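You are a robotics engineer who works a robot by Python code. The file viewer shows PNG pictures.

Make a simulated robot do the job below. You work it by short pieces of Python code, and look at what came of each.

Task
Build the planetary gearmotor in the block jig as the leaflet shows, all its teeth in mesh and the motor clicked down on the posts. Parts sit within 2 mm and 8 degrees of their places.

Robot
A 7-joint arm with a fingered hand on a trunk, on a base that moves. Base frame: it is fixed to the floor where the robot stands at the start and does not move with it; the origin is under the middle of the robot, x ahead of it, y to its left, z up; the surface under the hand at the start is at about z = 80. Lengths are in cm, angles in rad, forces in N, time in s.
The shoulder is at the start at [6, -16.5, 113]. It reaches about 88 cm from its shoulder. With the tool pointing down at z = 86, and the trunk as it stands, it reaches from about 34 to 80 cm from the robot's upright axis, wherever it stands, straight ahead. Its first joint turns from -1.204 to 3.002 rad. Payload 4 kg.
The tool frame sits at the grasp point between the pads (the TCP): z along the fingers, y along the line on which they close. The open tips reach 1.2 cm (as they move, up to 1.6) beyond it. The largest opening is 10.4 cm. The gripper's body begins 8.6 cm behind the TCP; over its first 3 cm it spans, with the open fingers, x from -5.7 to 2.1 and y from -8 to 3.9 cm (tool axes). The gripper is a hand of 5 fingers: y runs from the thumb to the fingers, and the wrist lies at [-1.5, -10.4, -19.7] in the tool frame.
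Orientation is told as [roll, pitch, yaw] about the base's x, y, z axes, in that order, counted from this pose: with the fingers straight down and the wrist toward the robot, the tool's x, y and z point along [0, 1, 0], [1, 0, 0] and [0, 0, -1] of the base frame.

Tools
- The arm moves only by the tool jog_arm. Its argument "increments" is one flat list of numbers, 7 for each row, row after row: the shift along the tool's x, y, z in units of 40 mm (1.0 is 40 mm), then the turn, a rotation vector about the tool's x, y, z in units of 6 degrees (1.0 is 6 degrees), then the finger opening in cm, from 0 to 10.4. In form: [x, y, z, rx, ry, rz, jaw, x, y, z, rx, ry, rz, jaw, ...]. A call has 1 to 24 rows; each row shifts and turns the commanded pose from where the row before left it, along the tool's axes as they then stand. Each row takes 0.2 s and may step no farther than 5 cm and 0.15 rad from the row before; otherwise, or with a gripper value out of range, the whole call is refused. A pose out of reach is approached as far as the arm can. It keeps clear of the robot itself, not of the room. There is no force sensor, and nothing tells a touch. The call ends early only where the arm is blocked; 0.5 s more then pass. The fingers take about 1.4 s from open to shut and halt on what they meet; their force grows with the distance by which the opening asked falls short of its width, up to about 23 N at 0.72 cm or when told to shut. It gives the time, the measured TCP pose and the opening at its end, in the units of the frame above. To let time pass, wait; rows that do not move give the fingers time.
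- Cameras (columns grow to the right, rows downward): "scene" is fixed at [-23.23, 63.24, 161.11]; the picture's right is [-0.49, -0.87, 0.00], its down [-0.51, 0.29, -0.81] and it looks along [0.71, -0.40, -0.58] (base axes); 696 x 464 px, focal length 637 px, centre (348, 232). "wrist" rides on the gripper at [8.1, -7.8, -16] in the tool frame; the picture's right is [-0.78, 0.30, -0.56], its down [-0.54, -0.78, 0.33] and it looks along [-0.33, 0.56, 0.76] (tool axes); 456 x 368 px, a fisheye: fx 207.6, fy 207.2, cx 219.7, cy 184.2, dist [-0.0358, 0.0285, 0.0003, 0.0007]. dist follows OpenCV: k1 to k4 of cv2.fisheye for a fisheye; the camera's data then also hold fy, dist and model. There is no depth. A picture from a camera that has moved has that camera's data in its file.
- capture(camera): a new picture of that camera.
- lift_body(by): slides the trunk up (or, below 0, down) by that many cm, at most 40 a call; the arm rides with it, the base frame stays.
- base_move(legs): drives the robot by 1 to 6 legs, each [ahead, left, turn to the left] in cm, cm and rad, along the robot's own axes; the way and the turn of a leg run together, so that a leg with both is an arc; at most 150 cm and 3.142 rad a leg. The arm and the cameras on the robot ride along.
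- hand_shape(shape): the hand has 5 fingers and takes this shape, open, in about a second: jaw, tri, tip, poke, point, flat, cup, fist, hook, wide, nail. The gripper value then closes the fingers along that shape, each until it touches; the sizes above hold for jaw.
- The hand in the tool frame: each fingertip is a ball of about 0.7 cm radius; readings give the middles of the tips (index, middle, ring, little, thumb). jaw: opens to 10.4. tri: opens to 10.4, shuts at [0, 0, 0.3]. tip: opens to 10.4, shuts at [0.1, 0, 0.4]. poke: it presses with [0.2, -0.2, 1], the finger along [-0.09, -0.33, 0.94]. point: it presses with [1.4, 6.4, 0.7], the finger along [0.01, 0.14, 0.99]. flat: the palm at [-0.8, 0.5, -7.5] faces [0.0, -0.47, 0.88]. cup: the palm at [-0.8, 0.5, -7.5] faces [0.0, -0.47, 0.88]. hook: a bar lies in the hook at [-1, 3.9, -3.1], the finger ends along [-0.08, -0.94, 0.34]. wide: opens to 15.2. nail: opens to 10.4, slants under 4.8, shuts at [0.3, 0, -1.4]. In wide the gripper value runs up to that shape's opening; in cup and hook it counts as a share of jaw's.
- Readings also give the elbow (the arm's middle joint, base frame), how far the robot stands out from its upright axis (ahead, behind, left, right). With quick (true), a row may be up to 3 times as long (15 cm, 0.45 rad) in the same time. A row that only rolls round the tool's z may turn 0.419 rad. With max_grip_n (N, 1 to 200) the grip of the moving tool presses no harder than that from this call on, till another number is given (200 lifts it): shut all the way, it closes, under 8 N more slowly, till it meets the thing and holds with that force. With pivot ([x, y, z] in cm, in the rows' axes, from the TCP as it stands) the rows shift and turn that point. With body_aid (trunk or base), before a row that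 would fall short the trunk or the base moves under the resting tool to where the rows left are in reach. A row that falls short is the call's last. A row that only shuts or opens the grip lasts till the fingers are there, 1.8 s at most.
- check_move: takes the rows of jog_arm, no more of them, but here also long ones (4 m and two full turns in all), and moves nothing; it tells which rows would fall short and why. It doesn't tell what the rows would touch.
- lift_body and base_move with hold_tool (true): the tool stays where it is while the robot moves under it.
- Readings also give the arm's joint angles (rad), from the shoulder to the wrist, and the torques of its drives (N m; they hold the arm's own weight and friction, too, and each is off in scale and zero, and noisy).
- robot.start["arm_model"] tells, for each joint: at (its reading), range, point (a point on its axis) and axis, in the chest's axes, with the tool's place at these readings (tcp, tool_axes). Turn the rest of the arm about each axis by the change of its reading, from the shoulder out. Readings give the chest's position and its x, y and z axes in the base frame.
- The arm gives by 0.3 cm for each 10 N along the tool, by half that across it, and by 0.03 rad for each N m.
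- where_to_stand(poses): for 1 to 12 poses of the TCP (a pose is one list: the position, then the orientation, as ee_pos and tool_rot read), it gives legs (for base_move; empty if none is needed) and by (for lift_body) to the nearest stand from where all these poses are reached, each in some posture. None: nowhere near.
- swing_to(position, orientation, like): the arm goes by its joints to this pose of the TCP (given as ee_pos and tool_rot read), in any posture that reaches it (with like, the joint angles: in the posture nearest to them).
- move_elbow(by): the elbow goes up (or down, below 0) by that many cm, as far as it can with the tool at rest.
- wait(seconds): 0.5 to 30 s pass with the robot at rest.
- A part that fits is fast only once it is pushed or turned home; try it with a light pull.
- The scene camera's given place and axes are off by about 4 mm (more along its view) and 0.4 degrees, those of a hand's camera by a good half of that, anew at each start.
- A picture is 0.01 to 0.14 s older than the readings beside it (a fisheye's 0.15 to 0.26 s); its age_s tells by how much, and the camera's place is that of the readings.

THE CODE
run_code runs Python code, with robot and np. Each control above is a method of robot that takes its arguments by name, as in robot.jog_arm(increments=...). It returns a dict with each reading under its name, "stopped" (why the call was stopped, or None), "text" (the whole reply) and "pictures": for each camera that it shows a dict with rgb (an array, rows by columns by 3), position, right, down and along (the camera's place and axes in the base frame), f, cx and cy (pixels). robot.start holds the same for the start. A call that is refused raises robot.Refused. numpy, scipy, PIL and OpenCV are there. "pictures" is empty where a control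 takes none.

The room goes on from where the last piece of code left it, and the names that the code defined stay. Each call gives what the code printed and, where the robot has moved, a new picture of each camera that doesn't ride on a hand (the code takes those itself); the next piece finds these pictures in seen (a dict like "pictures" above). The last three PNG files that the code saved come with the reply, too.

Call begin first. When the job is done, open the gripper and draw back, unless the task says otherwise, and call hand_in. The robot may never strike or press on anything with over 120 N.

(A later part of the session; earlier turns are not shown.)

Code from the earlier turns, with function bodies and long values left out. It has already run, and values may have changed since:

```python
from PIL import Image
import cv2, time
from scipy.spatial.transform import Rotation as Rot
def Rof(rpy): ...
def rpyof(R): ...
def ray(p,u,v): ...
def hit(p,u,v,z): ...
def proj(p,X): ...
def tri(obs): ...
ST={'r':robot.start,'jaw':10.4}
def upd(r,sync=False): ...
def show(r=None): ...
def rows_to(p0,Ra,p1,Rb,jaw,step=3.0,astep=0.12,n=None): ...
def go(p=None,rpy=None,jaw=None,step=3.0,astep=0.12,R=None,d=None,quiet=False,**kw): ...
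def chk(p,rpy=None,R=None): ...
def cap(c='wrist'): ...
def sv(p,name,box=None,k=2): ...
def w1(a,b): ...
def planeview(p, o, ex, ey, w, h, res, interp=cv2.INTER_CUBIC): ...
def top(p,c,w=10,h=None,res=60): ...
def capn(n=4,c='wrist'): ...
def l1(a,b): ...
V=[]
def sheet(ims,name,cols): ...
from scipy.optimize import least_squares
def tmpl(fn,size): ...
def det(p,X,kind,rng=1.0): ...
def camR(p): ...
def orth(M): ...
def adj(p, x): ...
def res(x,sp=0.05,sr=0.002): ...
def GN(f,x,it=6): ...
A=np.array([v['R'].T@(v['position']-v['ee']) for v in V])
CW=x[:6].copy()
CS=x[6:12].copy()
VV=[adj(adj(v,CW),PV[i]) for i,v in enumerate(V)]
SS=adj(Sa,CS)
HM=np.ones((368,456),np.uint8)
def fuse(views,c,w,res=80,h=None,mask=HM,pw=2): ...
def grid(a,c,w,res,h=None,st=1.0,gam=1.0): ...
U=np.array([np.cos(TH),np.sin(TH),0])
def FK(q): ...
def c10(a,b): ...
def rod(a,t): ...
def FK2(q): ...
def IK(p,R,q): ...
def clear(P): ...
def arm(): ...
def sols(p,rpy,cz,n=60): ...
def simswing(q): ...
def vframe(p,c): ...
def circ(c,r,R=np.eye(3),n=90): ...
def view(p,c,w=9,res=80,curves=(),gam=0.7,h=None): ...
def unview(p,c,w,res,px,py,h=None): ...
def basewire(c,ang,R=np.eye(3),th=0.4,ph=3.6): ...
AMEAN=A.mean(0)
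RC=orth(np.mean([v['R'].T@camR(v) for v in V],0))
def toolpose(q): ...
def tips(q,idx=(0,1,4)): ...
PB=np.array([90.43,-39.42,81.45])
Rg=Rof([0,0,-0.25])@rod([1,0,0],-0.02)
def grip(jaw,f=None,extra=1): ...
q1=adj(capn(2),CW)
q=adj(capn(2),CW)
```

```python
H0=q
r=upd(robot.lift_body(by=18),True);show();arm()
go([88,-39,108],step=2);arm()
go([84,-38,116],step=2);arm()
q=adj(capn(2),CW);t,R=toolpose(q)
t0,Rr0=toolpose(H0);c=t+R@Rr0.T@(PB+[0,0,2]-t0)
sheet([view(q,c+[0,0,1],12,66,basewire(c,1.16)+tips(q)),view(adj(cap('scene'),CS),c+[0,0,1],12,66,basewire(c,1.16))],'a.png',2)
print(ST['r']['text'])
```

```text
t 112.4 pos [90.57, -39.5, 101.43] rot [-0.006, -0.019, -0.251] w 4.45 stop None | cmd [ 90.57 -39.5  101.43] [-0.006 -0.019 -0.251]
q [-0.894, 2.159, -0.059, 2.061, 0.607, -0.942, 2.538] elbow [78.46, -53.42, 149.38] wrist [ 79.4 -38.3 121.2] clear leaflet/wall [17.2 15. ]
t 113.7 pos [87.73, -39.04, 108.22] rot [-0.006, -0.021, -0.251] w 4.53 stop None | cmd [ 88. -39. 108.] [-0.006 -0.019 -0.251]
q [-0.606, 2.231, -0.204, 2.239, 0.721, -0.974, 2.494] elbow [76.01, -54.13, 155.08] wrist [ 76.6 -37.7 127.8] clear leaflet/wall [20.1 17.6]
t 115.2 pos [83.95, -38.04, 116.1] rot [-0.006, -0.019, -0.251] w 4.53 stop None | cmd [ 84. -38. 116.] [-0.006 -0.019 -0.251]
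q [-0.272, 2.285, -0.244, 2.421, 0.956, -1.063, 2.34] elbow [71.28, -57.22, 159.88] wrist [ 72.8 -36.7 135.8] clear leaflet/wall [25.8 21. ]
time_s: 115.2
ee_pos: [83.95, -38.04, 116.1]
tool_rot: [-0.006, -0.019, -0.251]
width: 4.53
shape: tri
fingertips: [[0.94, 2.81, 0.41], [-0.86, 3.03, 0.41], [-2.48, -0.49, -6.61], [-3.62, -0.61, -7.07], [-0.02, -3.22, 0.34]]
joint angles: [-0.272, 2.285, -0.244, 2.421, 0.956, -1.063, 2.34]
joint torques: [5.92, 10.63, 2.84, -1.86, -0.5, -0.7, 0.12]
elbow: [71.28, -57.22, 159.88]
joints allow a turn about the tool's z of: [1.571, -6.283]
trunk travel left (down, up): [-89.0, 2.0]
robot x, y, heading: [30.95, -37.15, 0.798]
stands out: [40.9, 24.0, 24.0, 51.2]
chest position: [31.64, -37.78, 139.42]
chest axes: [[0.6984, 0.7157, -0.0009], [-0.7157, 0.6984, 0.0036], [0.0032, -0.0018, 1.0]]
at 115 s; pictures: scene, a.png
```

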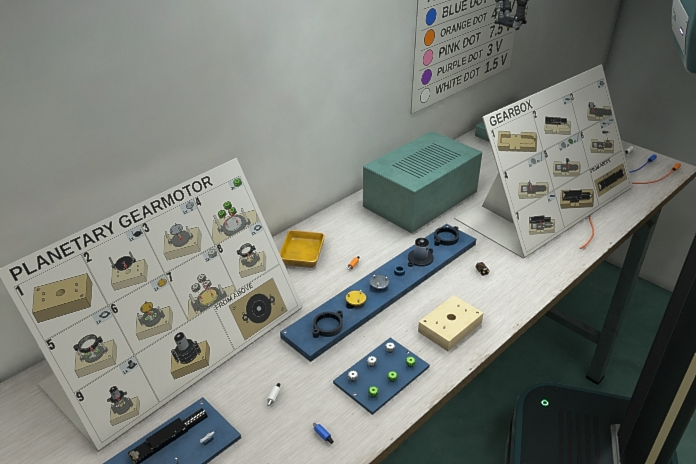

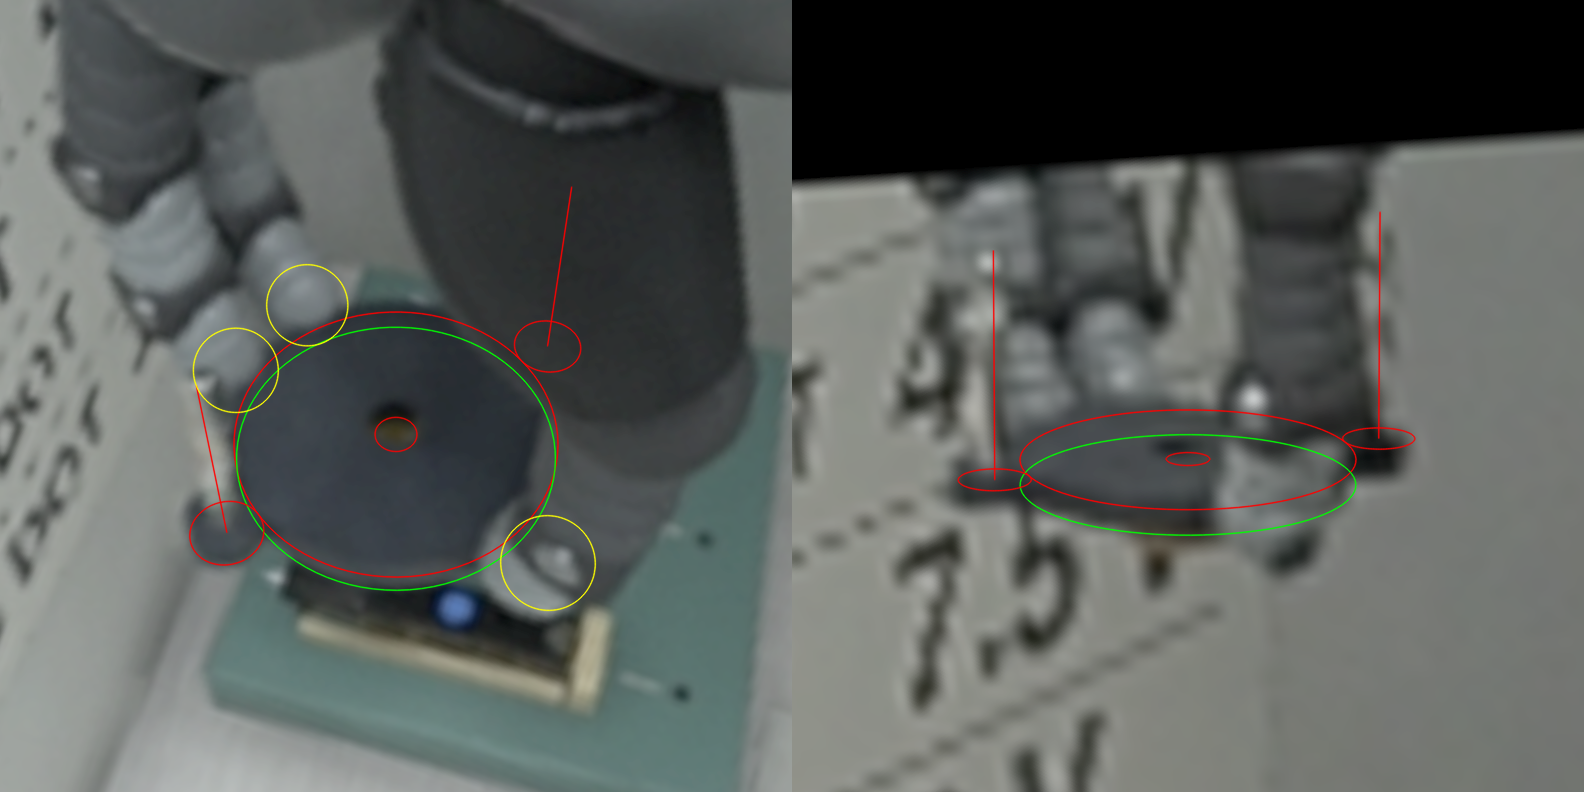

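```python
def leg_to(xy):
    x,y,h=ST['r']['robot x, y, heading'];d=np.array(xy)-[x,y];c_,s_=np.cos(h),np.sin(h)
    return [float(c_*d[0]+s_*d[1]),float(-s_*d[0]+c_*d[1]),0]
r=upd(robot.base_move(legs=[leg_to([10,-42])]),True);show()
r=upd(robot.base_move(legs=[leg_to([-1,4])]),True);show()
r=upd(robot.base_move(legs=[[0,0,0.2-ST['r']['robot x, y, heading'][2]]]),True);print(r['text'])
sv(cap(),'a.png',k=2)
```

```text
t 117.5 pos [62.82, -42.99, 116.16] rot [-0.004, -0.021, -0.248] w 4.48 stop None | cmd [ 62.82 -42.99 116.16] [-0.004 -0.021 -0.248]
t 120.5 pos [51.73, 2.27, 116.09] rot [-0.004, -0.019, -0.241] w 4.48 stop None | cmd [ 51.73   2.27 116.09] [-0.004 -0.019 -0.241]
time_s: 122.4
ee_pos: [42.28, -27.36, 116.01]
tool_rot: [-0.003, -0.019, -0.841]
width: 4.45
shape: tri
fingertips: [[0.94, 2.81, 0.41], [-0.86, 3.03, 0.41], [-2.48, -0.49, -6.61], [-3.62, -0.61, -7.07], [0.0, -3.05, 0.24]]
joint angles: [-0.272, 2.285, -0.244, 2.421, 0.956, -1.063, 2.34]
joint torques: [5.48, 10.13, 2.97, -1.89, -0.62, -0.67, 0.18]
elbow: [21.07, -36.36, 160.01]
trunk travel left (down, up): [-88.9, 2.1]
robot x, y, heading: [-1.4, 2.68, 0.212]
stands out: [40.9, 24.0, 24.0, 51.2]
chest position: [-0.88, 2.09, 139.42]
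chest axes: [[0.9789, 0.2044, -0.0008], [-0.2044, 0.9789, 0.0037], [0.0015, -0.0034, 1.0]]
at 122 s; pictures: scene, a.png
```

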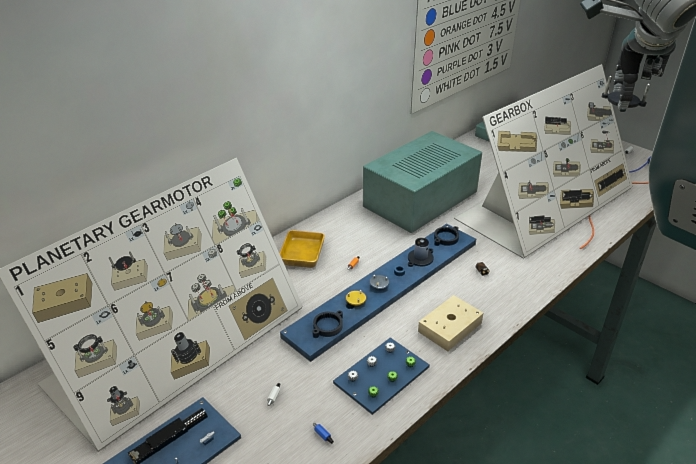

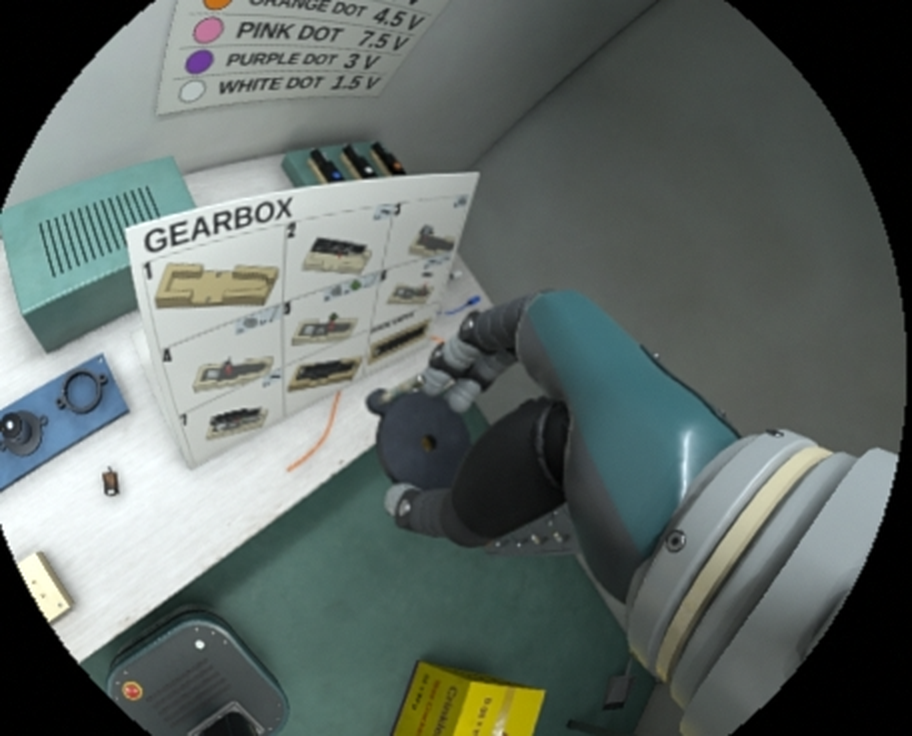

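```python
def Ryaw(y,tx=0.0): return Rof([0,0,y])@rod([1,0,0],tx)
r=chk([44,5,114],R=Ryaw(0.45,-0.02))
if 'every row' in r['text']:
    go([44,5,114],R=Ryaw(0.45,-0.02),step=2.5,astep=0.1);arm()
    chk([40.2,7.4,84],R=Ryaw(0.45,-0.02))
print(ST['r']['text'])
```

```text
every row is in reach
fingertips at the last pose, as now bent (base frame): [[46.3, 7.1, 113.7], [47.2, 5.6, 113.7], [44.8, 2.6, 120.6], [45.1, 1.5, 121.1], [41.4, 3.8, 113.7]]
t 125.6 pos [44.14, 4.92, 114.14] rot [-0.007, -0.019, 0.447] w 4.45 stop None | cmd [ 44.   5. 114.] [-0.   -0.02  0.45]
q [-0.991, 2.512, 0.698, 2.339, 0.73, -0.885, 1.81] elbow [36.03, -25.96, 153.36] wrist [ 34.8  -0.8 133.8] clear leaflet/wall [37.6 47.8]
would fall short: row 2, 3, 4, 5, 6 (row 2: joint 1, 2 at its end (1 is at the shoulder); short by 4.7 cm and 0.0 rad; another posture of the arm reaches the last pose; with body_aid the robot looks for a place from which the rows are in reach)
fingertips at the last pose, as now bent (base frame): [[42.4, 9.5, 83.7], [43.4, 7.9, 83.7], [40.9, 5.0, 90.6], [41.2, 3.8, 91.1], [37.5, 6.2, 83.7]]
time_s: 125.6
ee_pos: [44.14, 4.92, 114.14]
tool_rot: [-0.007, -0.019, 0.447]
width: 4.45
shape: tri
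fingertips: [[0.94, 2.81, 0.41], [-0.86, 3.03, 0.41], [-2.48, -0.49, -6.61], [-3.62, -0.61, -7.07], [0.15, -3.12, 0.33]]
joint angles: [-0.991, 2.512, 0.698, 2.339, 0.73, -0.885, 1.81]
joint torques: [11.03, 2.32, 4.14, -0.72, -0.78, -0.36, 0.2]
elbow: [36.03, -25.96, 153.36]
joints allow a turn about the tool's z of: [0.349, -0.698]
trunk travel left (down, up): [-88.9, 2.1]
robot x, y, heading: [-1.4, 2.68, 0.212]
stands out: [51.5, 24.0, 24.0, 43.6]
chest position: [-0.69, 2.34, 139.4]
chest axes: [[0.979, 0.204, -0.0024], [-0.204, 0.979, 0.0022], [0.0028, -0.0017, 1.0]]
at 126 s; pictures: scene
```

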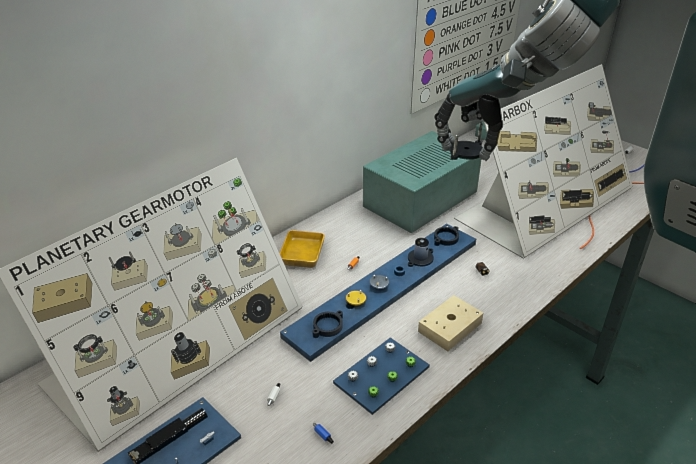

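```python
r=upd(robot.move_elbow(by=-16));show();arm()
r=upd(robot.lift_body(by=-19),True);show();arm()
chk([40.2,7.4,84],R=Ryaw(0.45,-0.02))
print(ST['r']['text'])
```

```text
t 126.6 pos [44.16, 5.02, 114.06] rot [-0.008, -0.019, 0.447] w 4.45 stop None | cmd [ 44.   5. 114.] [-0.   -0.02  0.45]
q [-1.152, 2.393, 0.885, 2.337, 0.757, -1.009, 1.649] elbow [36.31, -29.12, 148.6] wrist [ 34.8  -0.8 133.7] clear leaflet/wall [37.6 47.8]
t 129.3 pos [44.22, 4.8, 95.16] rot [-0.006, -0.02, 0.447] w 4.38 stop None | cmd [44.22  4.8  95.16] [-0.006 -0.02   0.447]
q [-1.166, 2.386, 0.892, 2.337, 0.75, -1.012, 1.644] elbow [36.25, -29.32, 129.66] wrist [ 34.6  -1.  114.7] clear leaflet/wall [29.5 48. ]
would fall short: row 3, 4, 5, 6 (row 3: joint 1, 2 at its end (1 is at the shoulder); short by 1.0 cm and 0.0 rad; another posture of the arm reaches the last pose; with body_aid the robot looks for a place from which the rows are in reach)
fingertips at the last pose, as now bent (base frame): [[42.4, 9.6, 83.6], [43.2, 8.1, 83.6], [40.8, 5.0, 90.5], [41.1, 3.9, 91.0], [37.4, 6.2, 83.6]]
time_s: 129.3
ee_pos: [44.22, 4.8, 95.16]
tool_rot: [-0.006, -0.02, 0.447]
width: 4.38
shape: tri
fingertips: [[0.9, 2.91, 0.41], [-0.83, 3.04, 0.37], [-2.48, -0.49, -6.61], [-3.62, -0.61, -7.07], [0.02, -3.1, 0.29]]
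joint angles: [-1.166, 2.386, 0.892, 2.337, 0.75, -1.012, 1.644]
joint torques: [10.59, 2.5, 4.4, -0.66, -0.85, -0.08, 0.15]
elbow: [36.25, -29.32, 129.66]
trunk travel left (down, up): [-69.9, 21.1]
robot x, y, heading: [-1.4, 2.67, 0.212]
stands out: [51.5, 24.0, 24.0, 46.7]
chest position: [-0.87, 2.24, 120.67]
chest axes: [[0.979, 0.2039, -0.0023], [-0.2039, 0.979, 0.0023], [0.0027, -0.0018, 1.0]]
at 129 s; pictures: scene
```

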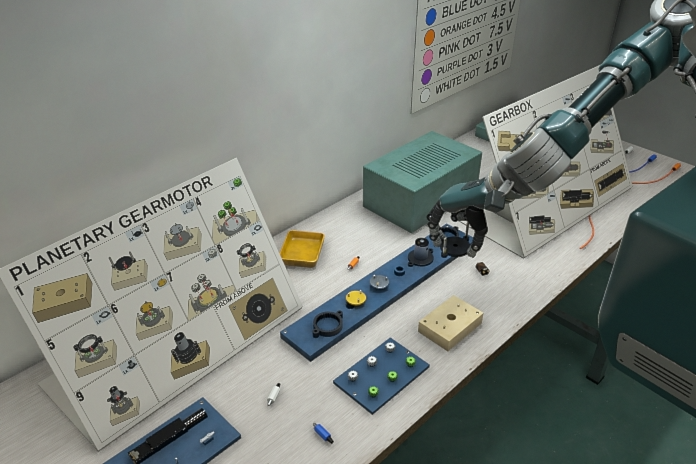

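```python
r=upd(robot.lift_body(by=19),True);show()
Rz=np.array(r['chest axes']).T;C=np.array(r['chest position'])
def simswing(q):
    q0=np.array(ST['r']['joint angles'])
    for a in np.linspace(0,1,9):
        pts,_,t,Rt=FK2(q0+(q-q0)*a);t=Rz@t+C;P=pts@Rz.T+C;print('  tcp',t.round(0),'u',round(t@U),'elb',P[3].round(0),'toolz',(Rz@Rt[:,2]).round(2))
tp=np.array(r['ee_pos'])
q,pts=IK(Rz.T@(tp-C),Rz.T@Ryaw(0.45,-0.02),[1.5,0.75,-1.7,2.3,0.75,-1.3,1.5]);print(q);simswing(q)
```

```text
t 132.6 pos [44.16, 4.77, 114.13] rot [-0.005, -0.018, 0.446] w 4.33 stop None | cmd [ 44.16   4.77 114.13] [-0.005 -0.018  0.446]
[ 1.52818723  0.91009966 -1.74047809  2.33075465  0.75913604 -1.23549448
  1.34409202]
  tcp [ 44.   5. 114.] u 44 elb [ 36. -29. 148.] toolz [ 0.02  0.   -1.  ]
  tcp [ 50.  -8. 117.] u 46 elb [ 30. -36. 152.] toolz [ 0.12 -0.12 -0.98]
  tcp [ 50. -18. 119.] u 44 elb [ 23. -41. 152.] toolz [ 0.13 -0.15 -0.98]
  tcp [ 49. -23. 118.] u 41 elb [ 18. -44. 147.] toolz [ 0.1  -0.07 -0.99]
  tcp [ 48. -21. 115.] u 40 elb [ 16. -45. 141.] toolz [ 0.06  0.06 -1.  ]
  tcp [ 47. -15. 113.] u 41 elb [ 19. -45. 136.] toolz [ 0.01  0.18 -0.98]
  tcp [ 46.  -7. 112.] u 43 elb [ 24. -42. 133.] toolz [-0.04  0.24 -0.97]
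  tcp [ 45.   1. 113.] u 44 elb [ 30. -38. 133.] toolz [-0.05  0.18 -0.98]
  tcp [ 44.   5. 114.] u 44 elb [ 35. -33. 138.] toolz [ 0.02  0.01 -1.  ]
at 133 s; pictures: scene
```

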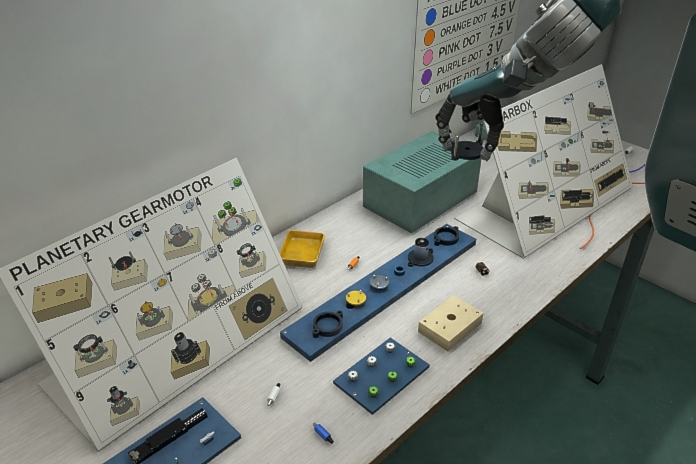

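```python
tp=np.array([44,-18,116.])
q,pts=IK(Rz.T@(tp-C),Rz.T@Ryaw(0.45,-0.02),[1.2,1.2,-1.5,2.3,0.75,-1.3,1.5]);print(q);simswing(q)
try:
    r=upd(robot.swing_to(position=tp.tolist(),orientation=rpyof(Ryaw(0.45,-0.02)).tolist(),like=q.tolist()),True);show();arm()
except robot.Refused as e: print(e)
```

```text
[ 1.27752236  1.71526096 -1.44734579  2.34161788  1.15705625 -0.82173534
  0.5399703 ]
  tcp [ 44.   5. 114.] u 44 elb [ 36. -29. 148.] toolz [ 0.02  0.   -1.  ]
  tcp [ 48.  -5. 117.] u 45 elb [ 31. -33. 153.] toolz [ 0.1  -0.18 -0.98]
  tcp [ 50. -14. 120.] u 44 elb [ 26. -36. 156.] toolz [ 0.12 -0.29 -0.95]
  tcp [ 49. -21. 121.] u 42 elb [ 20. -39. 156.] toolz [ 0.09 -0.33 -0.94]
  tcp [ 47. -25. 121.] u 39 elb [ 15. -42. 155.] toolz [ 0.06 -0.3  -0.95]
  tcp [ 46. -27. 120.] u 37 elb [ 12. -44. 151.] toolz [ 0.03 -0.23 -0.97]
  tcp [ 44. -26. 118.] u 36 elb [ 10. -46. 147.] toolz [ 0.01 -0.14 -0.99]
  tcp [ 44. -22. 117.] u 37 elb [ 11. -46. 143.] toolz [ 0.01 -0.05 -1.  ]
  tcp [ 44. -18. 116.] u 38 elb [ 12. -46. 140.] toolz [ 0.02  0.01 -1.  ]
t 137.6 pos [44.11, -18.1, 116.07] rot [0.002, -0.017, 0.447] w 4.43 stop None | cmd [ 44.11 -18.1  116.07] [ 0.002 -0.017  0.447]
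q [1.077, 1.724, -1.237, 2.354, 1.171, -0.817, 0.564] elbow [12.15, -46.05, 141.26] wrist [ 34.7 -24.  135.7] clear leaflet/wall [36.4 54. ]
at 138 s; pictures: scene
```

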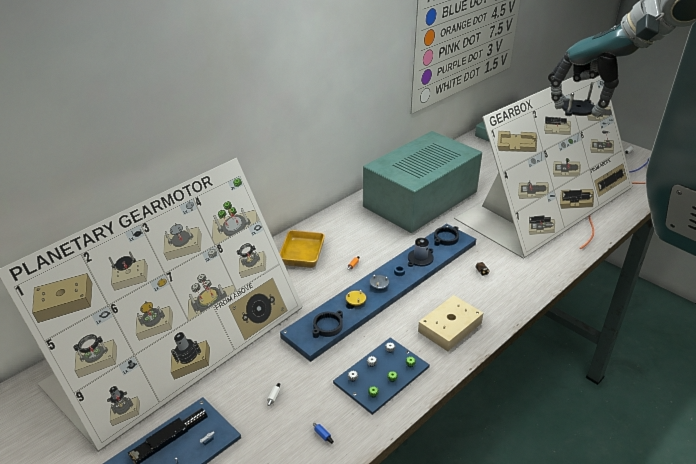

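```python
go([44,-8,111],R=Ryaw(0.45,-0.02));arm()
go([42,7,110],R=Ryaw(0.45,-0.02));arm()
r=upd(robot.lift_body(by=-18),True);show();arm()
chk([40.2,7.4,84],R=Ryaw(0.45,-0.02))
print(ST['r']['text'])
sv(cap(),'a.png',k=2.5)
```

```text
t 139.0 pos [43.69, -7.9, 110.69] rot [-0.003, -0.019, 0.453] w 4.48 stop None | cmd [ 44.  -8. 111.] [-0.   -0.02  0.45]
q [1.004, 1.361, -1.333, 2.396, 0.707, -1.016, 0.988] elbow [22.43, -43.13, 134.94] wrist [ 34.4 -13.7 130.2] clear leaflet/wall [32.4 51.6]
t 141.1 pos [41.79, 7.12, 109.86] rot [-0.003, -0.021, 0.453] w 4.5 stop None | cmd [ 42.   7. 110.] [-0.   -0.02  0.45]
q [1.025, 0.801, -1.368, 2.335, 0.534, -1.454, 1.225] elbow [34.0, -30.71, 126.75] wrist [ 32.4   1.3 129.5] clear leaflet/wall [36.9 49.6]
t 144.1 pos [41.87, 7.16, 92.0] rot [-0.003, -0.021, 0.453] w 4.5 stop None | cmd [41.87  7.16 92.  ] [-0.003 -0.021  0.453]
q [1.028, 0.803, -1.372, 2.332, 0.536, -1.449, 1.225] elbow [33.78, -30.63, 108.86] wrist [ 32.6   1.3 111.6] clear leaflet/wall [28.2 49.4]
every row is in reach
fingertips at the last pose, as now bent (base frame): [[42.4, 9.4, 83.6], [43.4, 7.8, 83.6], [40.9, 4.9, 90.5], [41.2, 3.7, 91.0], [37.4, 6.1, 83.5]]
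time_s: 144.1
ee_pos: [41.87, 7.16, 92.0]
tool_rot: [-0.003, -0.021, 0.453]
width: 4.5
shape: tri
fingertips: [[0.86, 2.69, 0.41], [-1.03, 3.05, 0.41], [-2.48, -0.49, -6.61], [-3.62, -0.61, -7.07], [0.14, -3.16, 0.29]]
joint angles: [1.028, 0.803, -1.372, 2.332, 0.536, -1.449, 1.225]
joint torques: [9.92, 2.93, 4.7, 2.69, -0.93, 0.31, 0.12]
elbow: [33.78, -30.63, 108.86]
trunk travel left (down, up): [-70.9, 20.1]
robot x, y, heading: [-1.4, 2.67, 0.212]
stands out: [49.8, 24.0, 24.0, 46.8]
chest position: [-0.76, 2.34, 121.59]
chest axes: [[0.979, 0.2039, -0.002], [-0.2039, 0.979, 0.0023], [0.0025, -0.0018, 1.0]]
at 144 s; pictures: scene, a.png
```

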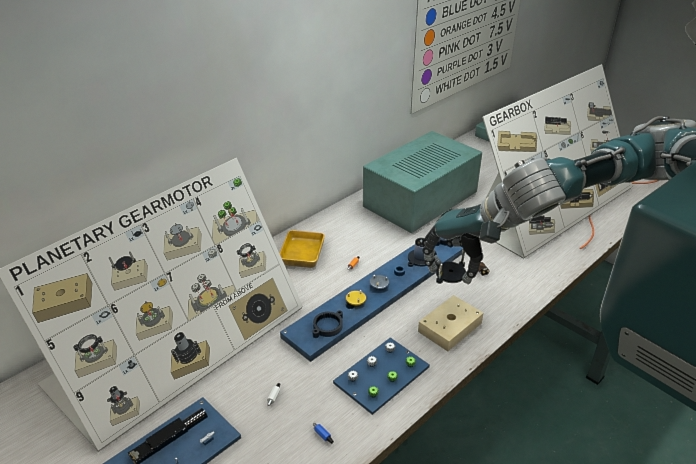

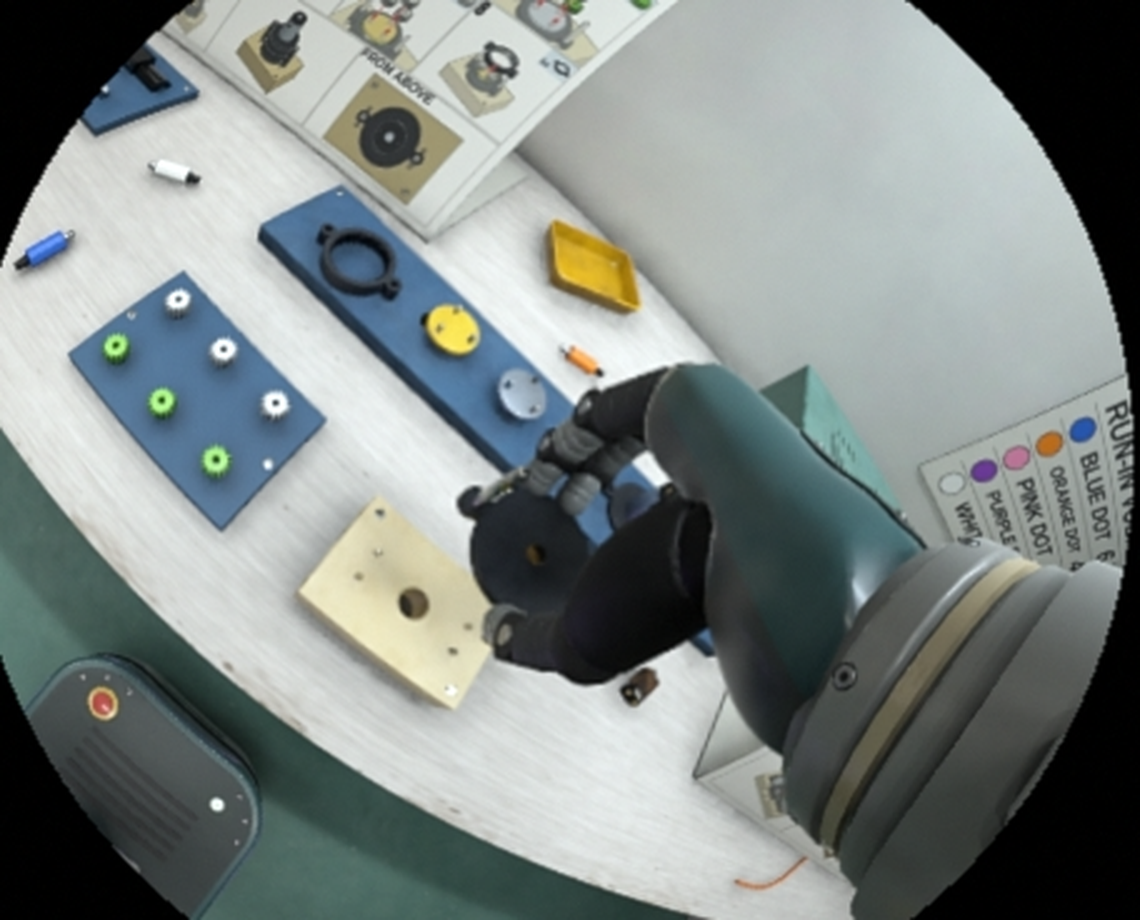

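```python
from scipy.ndimage import map_coordinates, gaussian_filter1d
def edge_meas(p,g,X,T,N,pol,rng=2.5,mask=None,minG=4):
    # X points, T tangents, N outward dirs (3D); pol=+1: g rises outward. returns uv,n,ok,strength
    uv=proj(p,X);t=proj(p,X+0.01*T)-uv;t/=np.linalg.norm(t,axis=1)[:,None]+1e-12
    n=np.c_[-t[:,1],t[:,0]];o=proj(p,X+0.01*N)-uv;n*=np.where((n*o).sum(1)<0,-1,1)[:,None]
    s_=np.arange(-rng-1.5,rng+1.51,0.125)
    pr=0
    for k in (-0.6,0,0.6):
        P=uv[:,None]+s_[None,:,None]*n[:,None]+k*t[:,None]
        pr=pr+map_coordinates(g,[P[...,1],P[...,0]],order=3,mode='nearest',prefilter=True)/3
    d=gaussian_filter1d(pr,3,axis=1,order=1)*8
    d=d*(np.asarray(pol,float).reshape(-1,1)) if pol is not None else np.abs(d)
    dd=d[:,12:-12];j=dd.argmax(1);ok=(j>0)&(j<dd.shape[1]-1);j=j+12;i=np.arange(len(X))
    a,b,c=d[i,j-1],d[i,j],d[i,j+1];off=s_[j]+0.125*(a-c)/(2*(a-2*b+c)-1e-9)
    ok&=b>minG;H,Wd=g.shape
    ok&=(uv[:,0]>4)&(uv[:,0]<Wd-5)&(uv[:,1]>4)&(uv[:,1]<H-5)
    if mask is not None: ok&=mask[uv[:,1].clip(0,H-1).astype(int),uv[:,0].clip(0,Wd-1).astype(int)]>0
    return uv+off[:,None]*n,n,ok,b
def rectpts(par,cam,kind,sp=0.35):
    cx,cy,ang,a,b,zt=par[:6];eu=np.array([np.cos(ang),np.sin(ang),0]);ev=np.array([-np.sin(ang),np.cos(ang),0]);c=np.array([cx,cy,zt])
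    X=[];T=[];N=[]
    for k,(n_,h,t_,l) in enumerate(((eu,a,ev,b),(-eu,a,ev,b),(ev,b,eu,a),(-ev,b,eu,a))):
        m=NP[kind][k//2];s_=np.linspace(-l+0.6,l-0.6,m);P=c+n_*h+s_[:,None]*t_
        if kind!='jig' and (cam-(c+n_*h))@n_>0: P=P.copy();P[:,2]=ZT[0]
        X.append(P);T.append(np.tile(t_,(m,1)));N.append(np.tile(n_,(m,1)))
    return np.vstack(X),np.vstack(T),np.vstack(N)
NP={'jig':(26,18),'gt':(26,18),'lt':(50,12)};ZT=[80.0]
def chan(p,kind):
    a=p['rgb'].astype(float)
    return (2*a[...,0]-a[...,2]) if kind=='jig' else -a[...,0]
HM2=cv2.erode(HM,np.ones((7,7),np.uint8))
c=np.array([46,14,81.4]);Image.fromarray(grid(fuse(VV,c,56,22,h=40),c,56,22,h=40,st=2)).save('a.png')
```

```text
at 144 s; pictures: a.png
```

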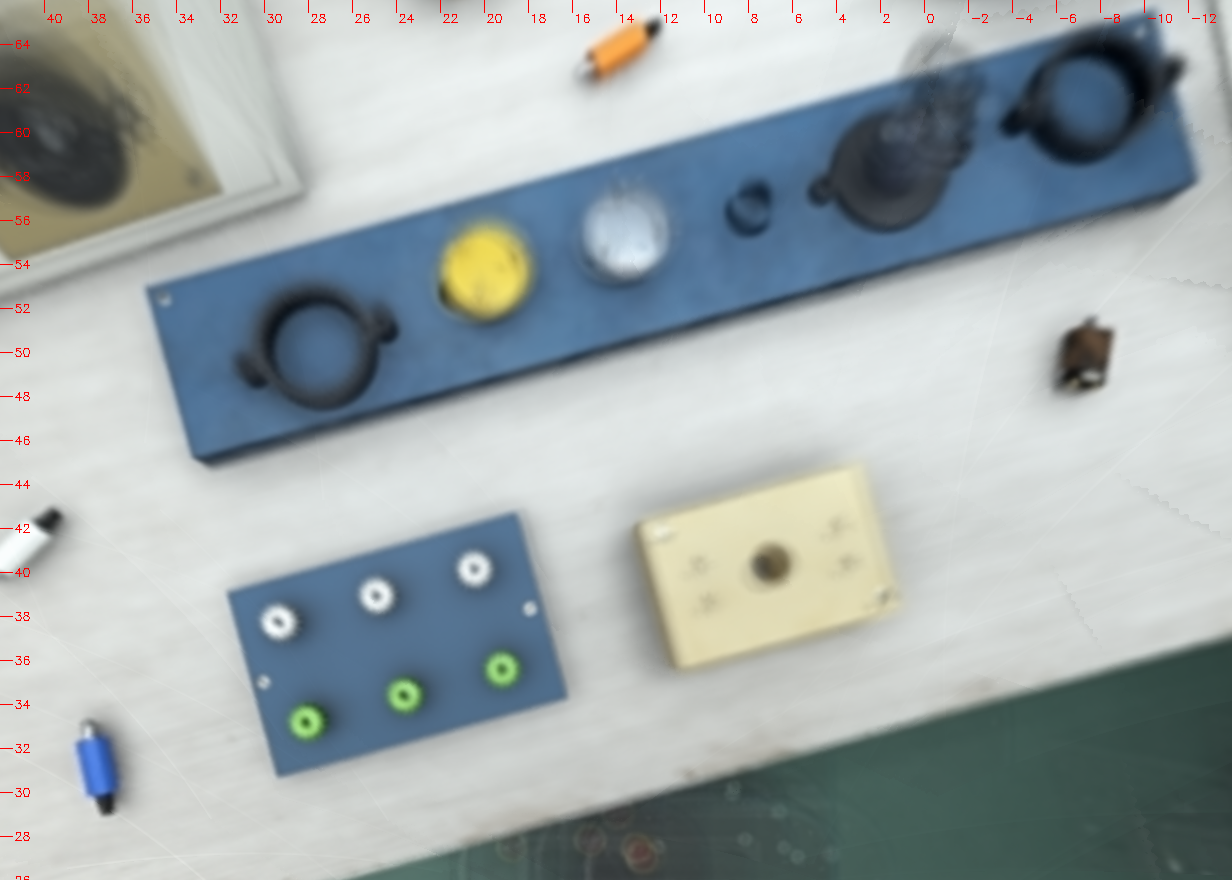

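```python
RP={'jig':np.array([40.18,7.44,0.267,3.38,4.98,82.74]),'gt':np.array([36.66,24.07,0.267,4.4,6.9,81.0]),'lt':np.array([55.4,11.7,0.267,4.05,23.7,81.6])}
def rect_obs(p,rng,mask=HM2,kinds=('jig','gt','lt')):
    o={}
    for k in kinds:
        X,T,N=rectpts(RP[k],p['position'],k);o[k]=edge_meas(p,chan(p,k),X,T,N,-np.ones(len(X)),rng,mask if p.get('model')=='fisheye' else None,minG=8)
    return o
def rect_res(p,o,RP_=None):
    RP_=RP_ or RP;e=[]
    for k,(uv,n,ok,b) in o.items():
        X=rectpts(RP_[k],p['position'],k)[0];e.append(((proj(p,X)-uv)*n).sum(1)[ok])
    return np.concatenate(e)
for it,rg in enumerate((3,1.5,1)):
    O=[rect_obs(p,rg) for p in VV+[SS]]
    def f(x):
        ZT[0]=x[18];R_={k:x[6*i:6*i+6] for i,k in enumerate(RP)}
        return np.concatenate([rect_res(p,o,R_) for p,o in zip(VV+[SS],O)])
    so=least_squares(f,np.r_[np.concatenate(list(RP.values())),ZT[0]],loss='cauchy',f_scale=0.15);ZT[0]=so.x[18]
    for i,k in enumerate(RP): RP[k]=so.x[6*i:6*i+6]
    print(len(so.fun),np.median(np.abs(so.fun)),{k:v.round(3).tolist() for k,v in RP.items()},ZT)
```

```text
4001 0.07627165382873788 {'jig': [40.18, 7.431, 0.267, 3.392, 4.992, 82.702], 'gt': [36.664, 24.072, 0.268, 4.505, 6.991, 80.814], 'lt': [55.164, 11.494, 0.269, 3.996, 23.505, 81.713]} [np.float64(80.24038270814684)]
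3982 0.07683877307402562 {'jig': [40.18, 7.431, 0.267, 3.392, 4.992, 82.702], 'gt': [36.664, 24.072, 0.268, 4.504, 6.991, 80.814], 'lt': [55.164, 11.497, 0.269, 3.995, 23.5, 81.716]} [np.float64(80.23993269695697)]
3979 0.07671413850923615 {'jig': [40.18, 7.431, 0.267, 3.392, 4.992, 82.702], 'gt': [36.664, 24.072, 0.268, 4.504, 6.991, 80.814], 'lt': [55.164, 11.497, 0.269, 3.995, 23.5, 81.716]} [np.float64(80.23984009126565)]
at 144 s; pictures: none, as the robot has not moved
```

```python
OFF={'t':np.zeros(3),'r':np.zeros(3)}   # map = rot(r) about jig + t applied to the readings
JC=np.array([40.18,7.435,82.72])
def wadj(p,x):
    Q=Rot.from_rotvec(x[3:6]).as_matrix();q=dict(p);q['position']=JC+Q@(p['position']-JC)+x[:3]
    for k in('right','down','along'):q[k]=Q@p[k]
    return q
def loc(p,sp=0.06,sr=0.0015,rngs=(2.5,1.2),mask=HM2,verbose=False):
    p0=wadj(adj(p,CW),np.r_[OFF['t'],OFF['r']]);x=np.zeros(6)
    for rg in rngs:
        o=rect_obs(adj(p0,x),rg,mask)
        def f(x):
            e=rect_res(adj(p0,x),o)/0.15
            e=np.sign(e)*np.sqrt(np.log1p(e**2))*0.6
            return np.r_[e,x[:3]/sp,x[3:]/sr]
        x=least_squares(f,x,x_scale=[.05]*3+[.002]*3).x
    q=adj(p0,x);q['dx']=x;e=rect_res(q,o)
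    if verbose: print('loc n',len(e),'med',np.median(np.abs(e)).round(3),'dpos',(q['position']-p0['position']).round(2),'drot',(camR(p0)@x[3:]).round(4))
    return q
def look(n=2,w=0.5,**kw):
    if w: upd(robot.wait(seconds=w))
    return loc(capn(n),**kw)
Q=[]
for pp,yw in (([41.9,7.2,92],0.45),([43,5,90],0.45),([43,9,90],0.8),([44,6,90],0.0)):
    go(pp,R=Ryaw(yw,-0.02));Q.append(look(sp=0.5,sr=0.01,rngs=(4,2,1.2),verbose=True));print('   tool',toolpose(Q[-1])[0].round(2),rpyof(toolpose(Q[-1])[1]).round(4))
    Q[-1]['S']=adj(capn(4,'scene'),CS)
```

```text
t 144.3 pos [41.89, 7.15, 91.96] rot [-0.003, -0.021, 0.453] w 4.5 stop None | cmd [41.9  7.2 92. ] [-0.   -0.02  0.45]
loc n 228 med 0.062 dpos [-0.03 -0.03  0.04] drot [-0.0024  0.0018 -0.0005]
   tool [42.01  7.17 91.89] [-0.0031 -0.0185  0.452 ]
t 145.6 pos [42.89, 4.76, 90.03] rot [-0.003, -0.021, 0.453] w 4.5 stop None | cmd [43.  5. 90.] [-0.   -0.02  0.45]
loc n 239 med 0.064 dpos [-0.06  0.02 -0.06] drot [-0.0004  0.0001 -0.0018]
   tool [43.02  4.98 89.89] [-0.0038 -0.0196  0.4517]
t 147.2 pos [43.08, 9.06, 89.99] rot [0.0, -0.022, 0.797] w 4.52 stop None | cmd [43.  9. 90.] [ 0.   -0.02  0.8 ]
loc n 241 med 0.071 dpos [-0.01 -0.03  0.03] drot [-0.0017 -0.0019  0.0003]
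   tool [43.18  9.04 89.84] [ 6.000e-04 -2.280e-02  7.944e-01]
t 149.6 pos [44.04, 6.05, 90.02] rot [0.004, -0.021, -0.001] w 4.5 stop None | cmd [44.  6. 90.] [ 0.   -0.02  0.  ]
loc n 216 med 0.069 dpos [ 0.07 -0.11  0.03] drot [ 0.0016  0.0005 -0.002 ]
   tool [44.05  6.02 89.89] [ 0.0066 -0.0204  0.0007]
at 150 s; pictures: scene
```

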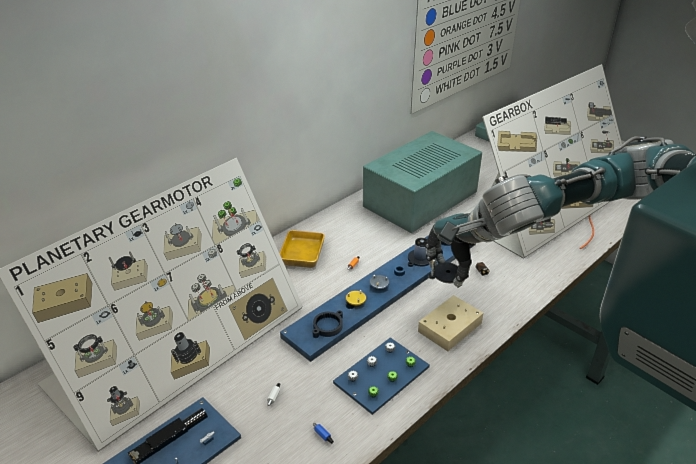

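```python
t0,Rr0=toolpose(H0)
INH={'p':Rr0.T@(PB+[0,0,2]-t0),'R':Rr0.T@rod([0,0,1],1.16)}
print(INH['p'])
def partpose(q,inh=None):
    inh=inh or INH;t,R=toolpose(q);return t+R@inh['p'],R@inh['R']
def both(qs,wire,w=10,res=45,dz=0.8,gam=0.55):
    a=[];b=[]
    for q in qs:
        c,R=partpose(q);a.append(view(q,c+[0,0,dz],w,res,wire(c,R) if wire else [],gam=gam));b.append(view(q['S'],c+[0,0,dz],w,res,wire(c,R) if wire else [],gam=gam))
    return a+b
sheet(both(Q,lambda c,R:basewire(c,0,R,ph=3.3)),'a.png',4)
sheet(both(Q,None),'b.png',4)
```

```text
[ 0.06724777 -0.0846664   0.1446649 ]
at 150 s; pictures: a.png, b.png
```

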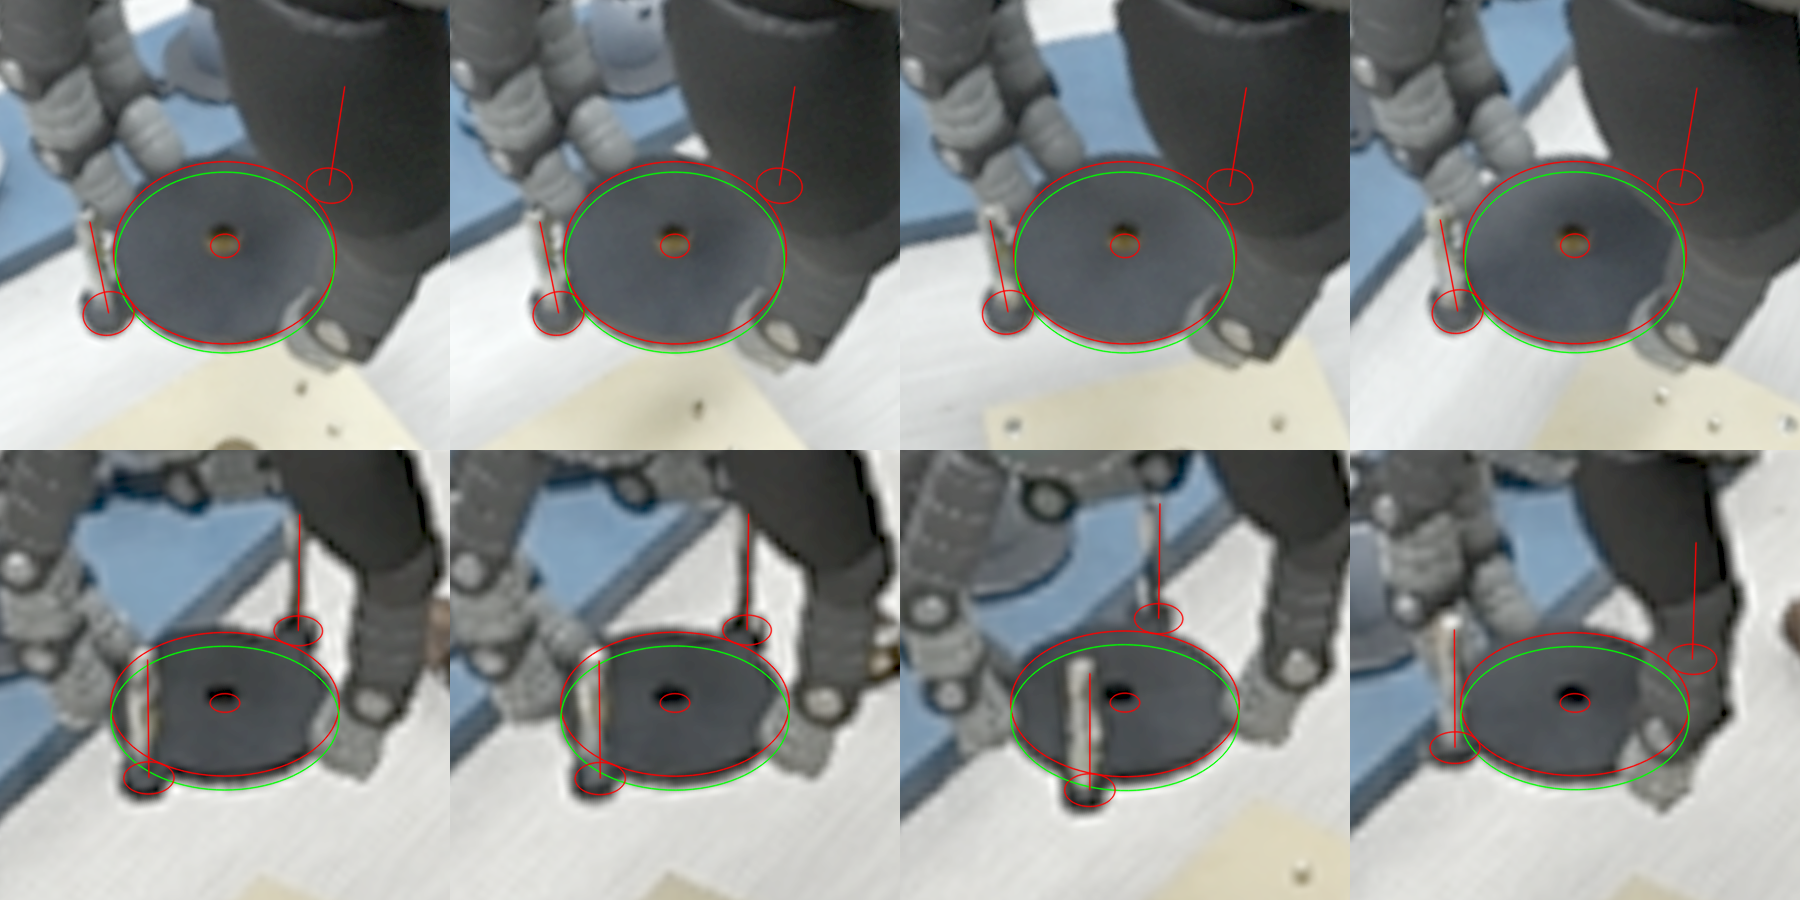

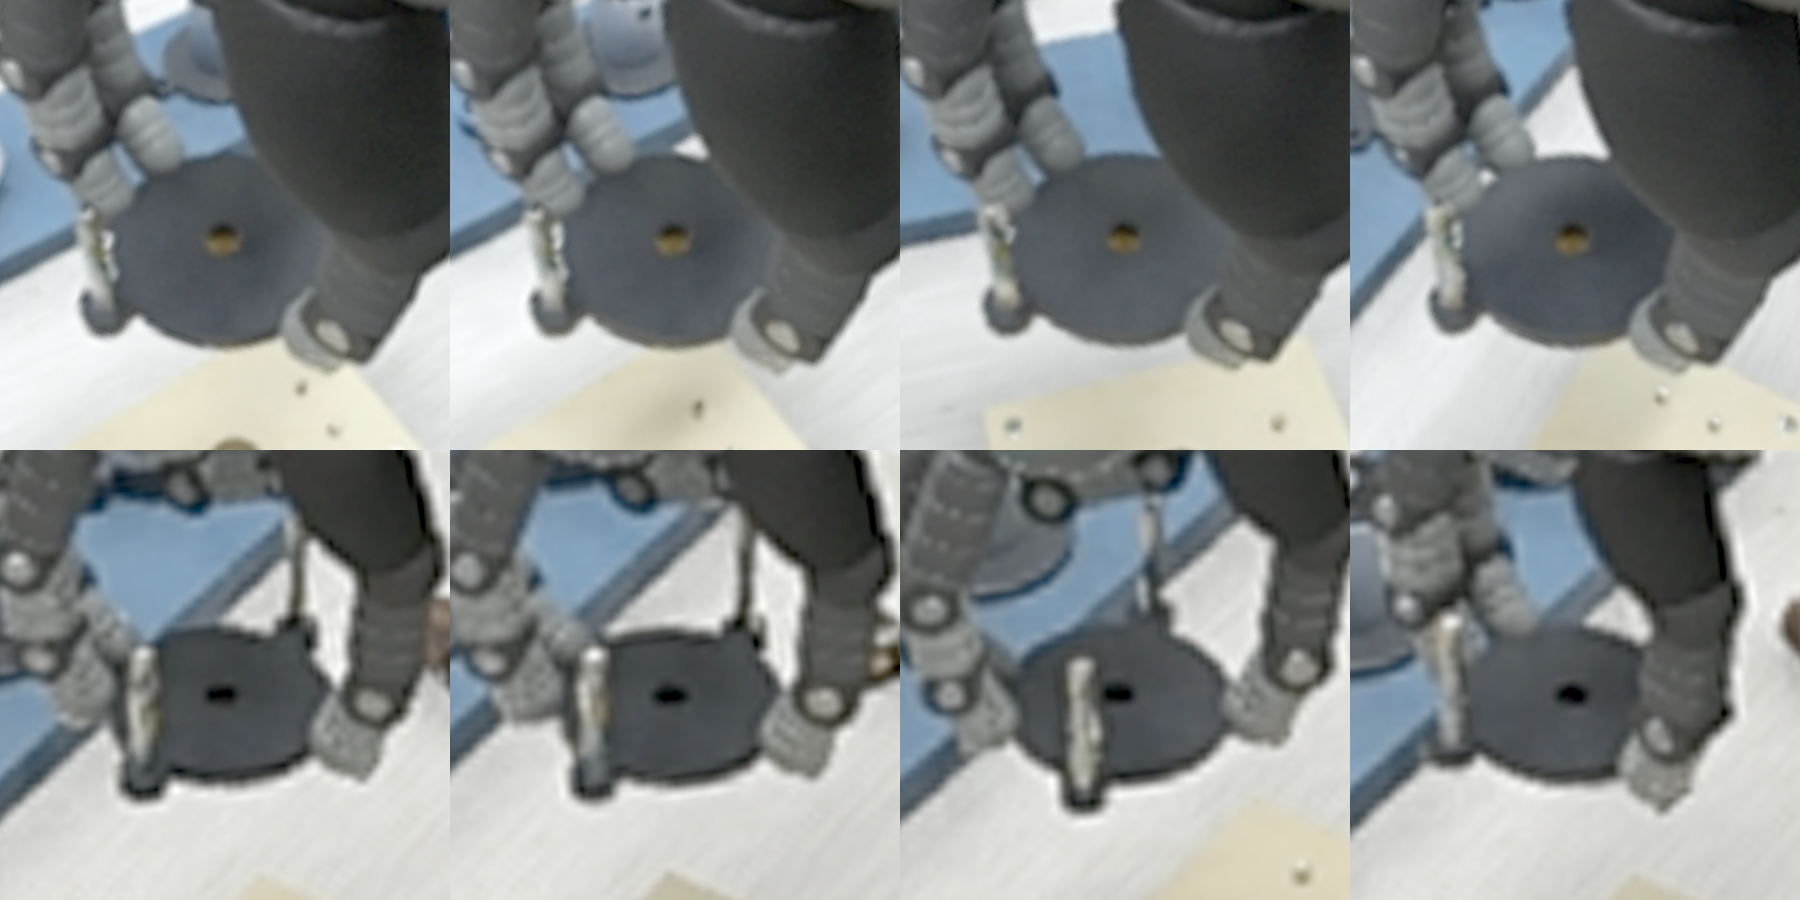

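```python
def cyl_sil(cam,c,R,r,h,n=48,inner=False,toponly=False):
    # silhouette of a cylinder whose top centre is c; returns X,T,N
    t=np.arange(n)*2*np.pi/n;N=np.c_[np.cos(t),np.sin(t),0*t]@R.T;T=np.c_[-np.sin(t),np.cos(t),0*t]@R.T;X=c+r*N
    if not toponly:
        vis=((cam-X)*N).sum(1)>0;X=X-h*vis[:,None]*R[:,2]
    return X,T,N
def gray(p): return p['rgb'].astype(float).mean(-1)
def fit(views,model,x0,sig,rngs=(2,1.2,0.9),verbose=True,fs=0.15):
    # model(x,p) -> list of (X,T,N,pol,channelfn,minG,keep)
    x=np.array(x0,float);x0=x.copy();sig=np.array(sig,float)
    for rg in rngs:
        O=[]
        for p in views:
            o=[]
            for X,T,N,pol,ch,mg,keep in model(x,p):
                uv,n,ok,b=edge_meas(p,ch(p),X,T,N,None if pol is None else pol*np.ones(len(X)),rg,None,mg)
                if keep is not None: ok&=keep
                o.append((uv,n,ok))
            O.append(o)
        def raw(x): return np.concatenate([((proj(p,m[0])-uv)*n).sum(1)[ok] for p,o in zip(views,O) for m,(uv,n,ok) in zip(model(x,p),o)])
        def f(x):
            e=raw(x)/fs;return np.r_[np.sign(e)*np.sqrt(np.log1p(e**2))*0.7,(x-x0)/sig]
        so=least_squares(f,x,x_scale=np.minimum(sig,0.1),max_nfev=30);x=so.x
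    e=raw(x);sd=np.sqrt(np.diag(np.linalg.inv(so.jac.T@so.jac)))
    if verbose: print('fit n',len(e),'med',np.median(np.abs(e)).round(3),'x',x.round(3).tolist(),'sd',sd.round(3).tolist())
    FIT['O']=O;return x
FIT={}
def inh_of(x,base): return {'p':base['p']+x[:3],'R':Rot.from_rotvec(x[3:6]).as_matrix()@base['R']}
def handmask_keep(q,p,X):
    # drop points hidden behind the fingers (capsules in the tool frame)
    t,R=toolpose(q);ft=np.array(q['ft']);keep=np.ones(len(X),bool)
    caps=[(ft[4],ft[4]+[0,-0.7,-2.2],1.05),(ft[4]+[0,-0.7,-2.2],np.array([-0.3,-3.2,-8.5]),1.5)]+[(ft[i],ft[i]+[0,1.2,-2.5],0.9) for i in q.get('fi',(0,1))]+[(ft[i]+[0,1.2,-2.5],ft[i]*[1,0.6,0]+[0,2,-6],1.0) for i in q.get('fi',(0,1))]
    d=X-p['position'];L=np.linalg.norm(d,axis=1);d=d/L[:,None]
    for a,b,r in caps:
        for s_ in np.linspace(0,1,6):
            c=t+R@(a+(b-a)*s_)-p['position'];al=d@c;dist=np.linalg.norm(c-al[:,None]*d,axis=1)
            keep&=~((dist<r)&(al<L+0.6))
    return keep
def pairs(qs):
    o=[]
    for q in qs:
        q.setdefault('ft',ST['r']['fingertips']);q['W']=q;o.append(q)
        if 'S' in q: q['S']['W']=q;o.append(q['S'])
    return o
INH0=dict(INH);INH0['p']=INH['p']+[0,0,-0.15]
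def m_base(x,p):
    c,R=partpose(p['W'],inh_of(x,INH0));o=[]
    X,T,N=cyl_sil(p['position'],c,R,x[6],x[7],64);k=np.abs(np.sin(np.arange(64)*2*np.pi/64))>0.3
    o.append((X,T,N,1,gray,10,k&handmask_keep(p['W'],p,X)))
    for s_ in (1,-1):
        X,T,N=cyl_sil(p['position'],c+s_*3.1*R[:,0],R,x[8],x[7],16);o.append((X,T,N,1,gray,10,(s_*N@R[:,0]>-0.3)&handmask_keep(p['W'],p,X)))
    X,T,N=cyl_sil(p['position'],c,R,x[9],0,12,toponly=True)
    if p.get('model')!='fisheye': o.append((X,T,N,1,gray,4,None))
    return o
x=fit(pairs(Q),m_base,[0,0,0,0,0,0,2.52,0.35,0.5,0.3],[.3,.3,.3,.05,.05,.1,.1,.15,.1,.1])
INH=inh_of(x,INH0);print(INH['p'],INH['R'].round(3))
sheet(both(Q,lambda c,R:basewire(c,0,R,th=x[7],ph=3.3)),'a.png',4)
```

```text
fit n 313 med 0.125 x [-0.016, 0.108, -0.023, -0.017, 0.014, 0.014, 2.555, 0.563, 0.524, 0.352] sd [0.011, 0.007, 0.016, 0.005, 0.005, 0.003, 0.01, 0.022, 0.009, 0.01]
[ 0.05081571  0.0237994  -0.02790035] [[ 0.984  0.175 -0.02 ]
 [ 0.175 -0.985  0.002]
 [-0.019 -0.005 -1.   ]]
at 150 s; pictures: a.png
```

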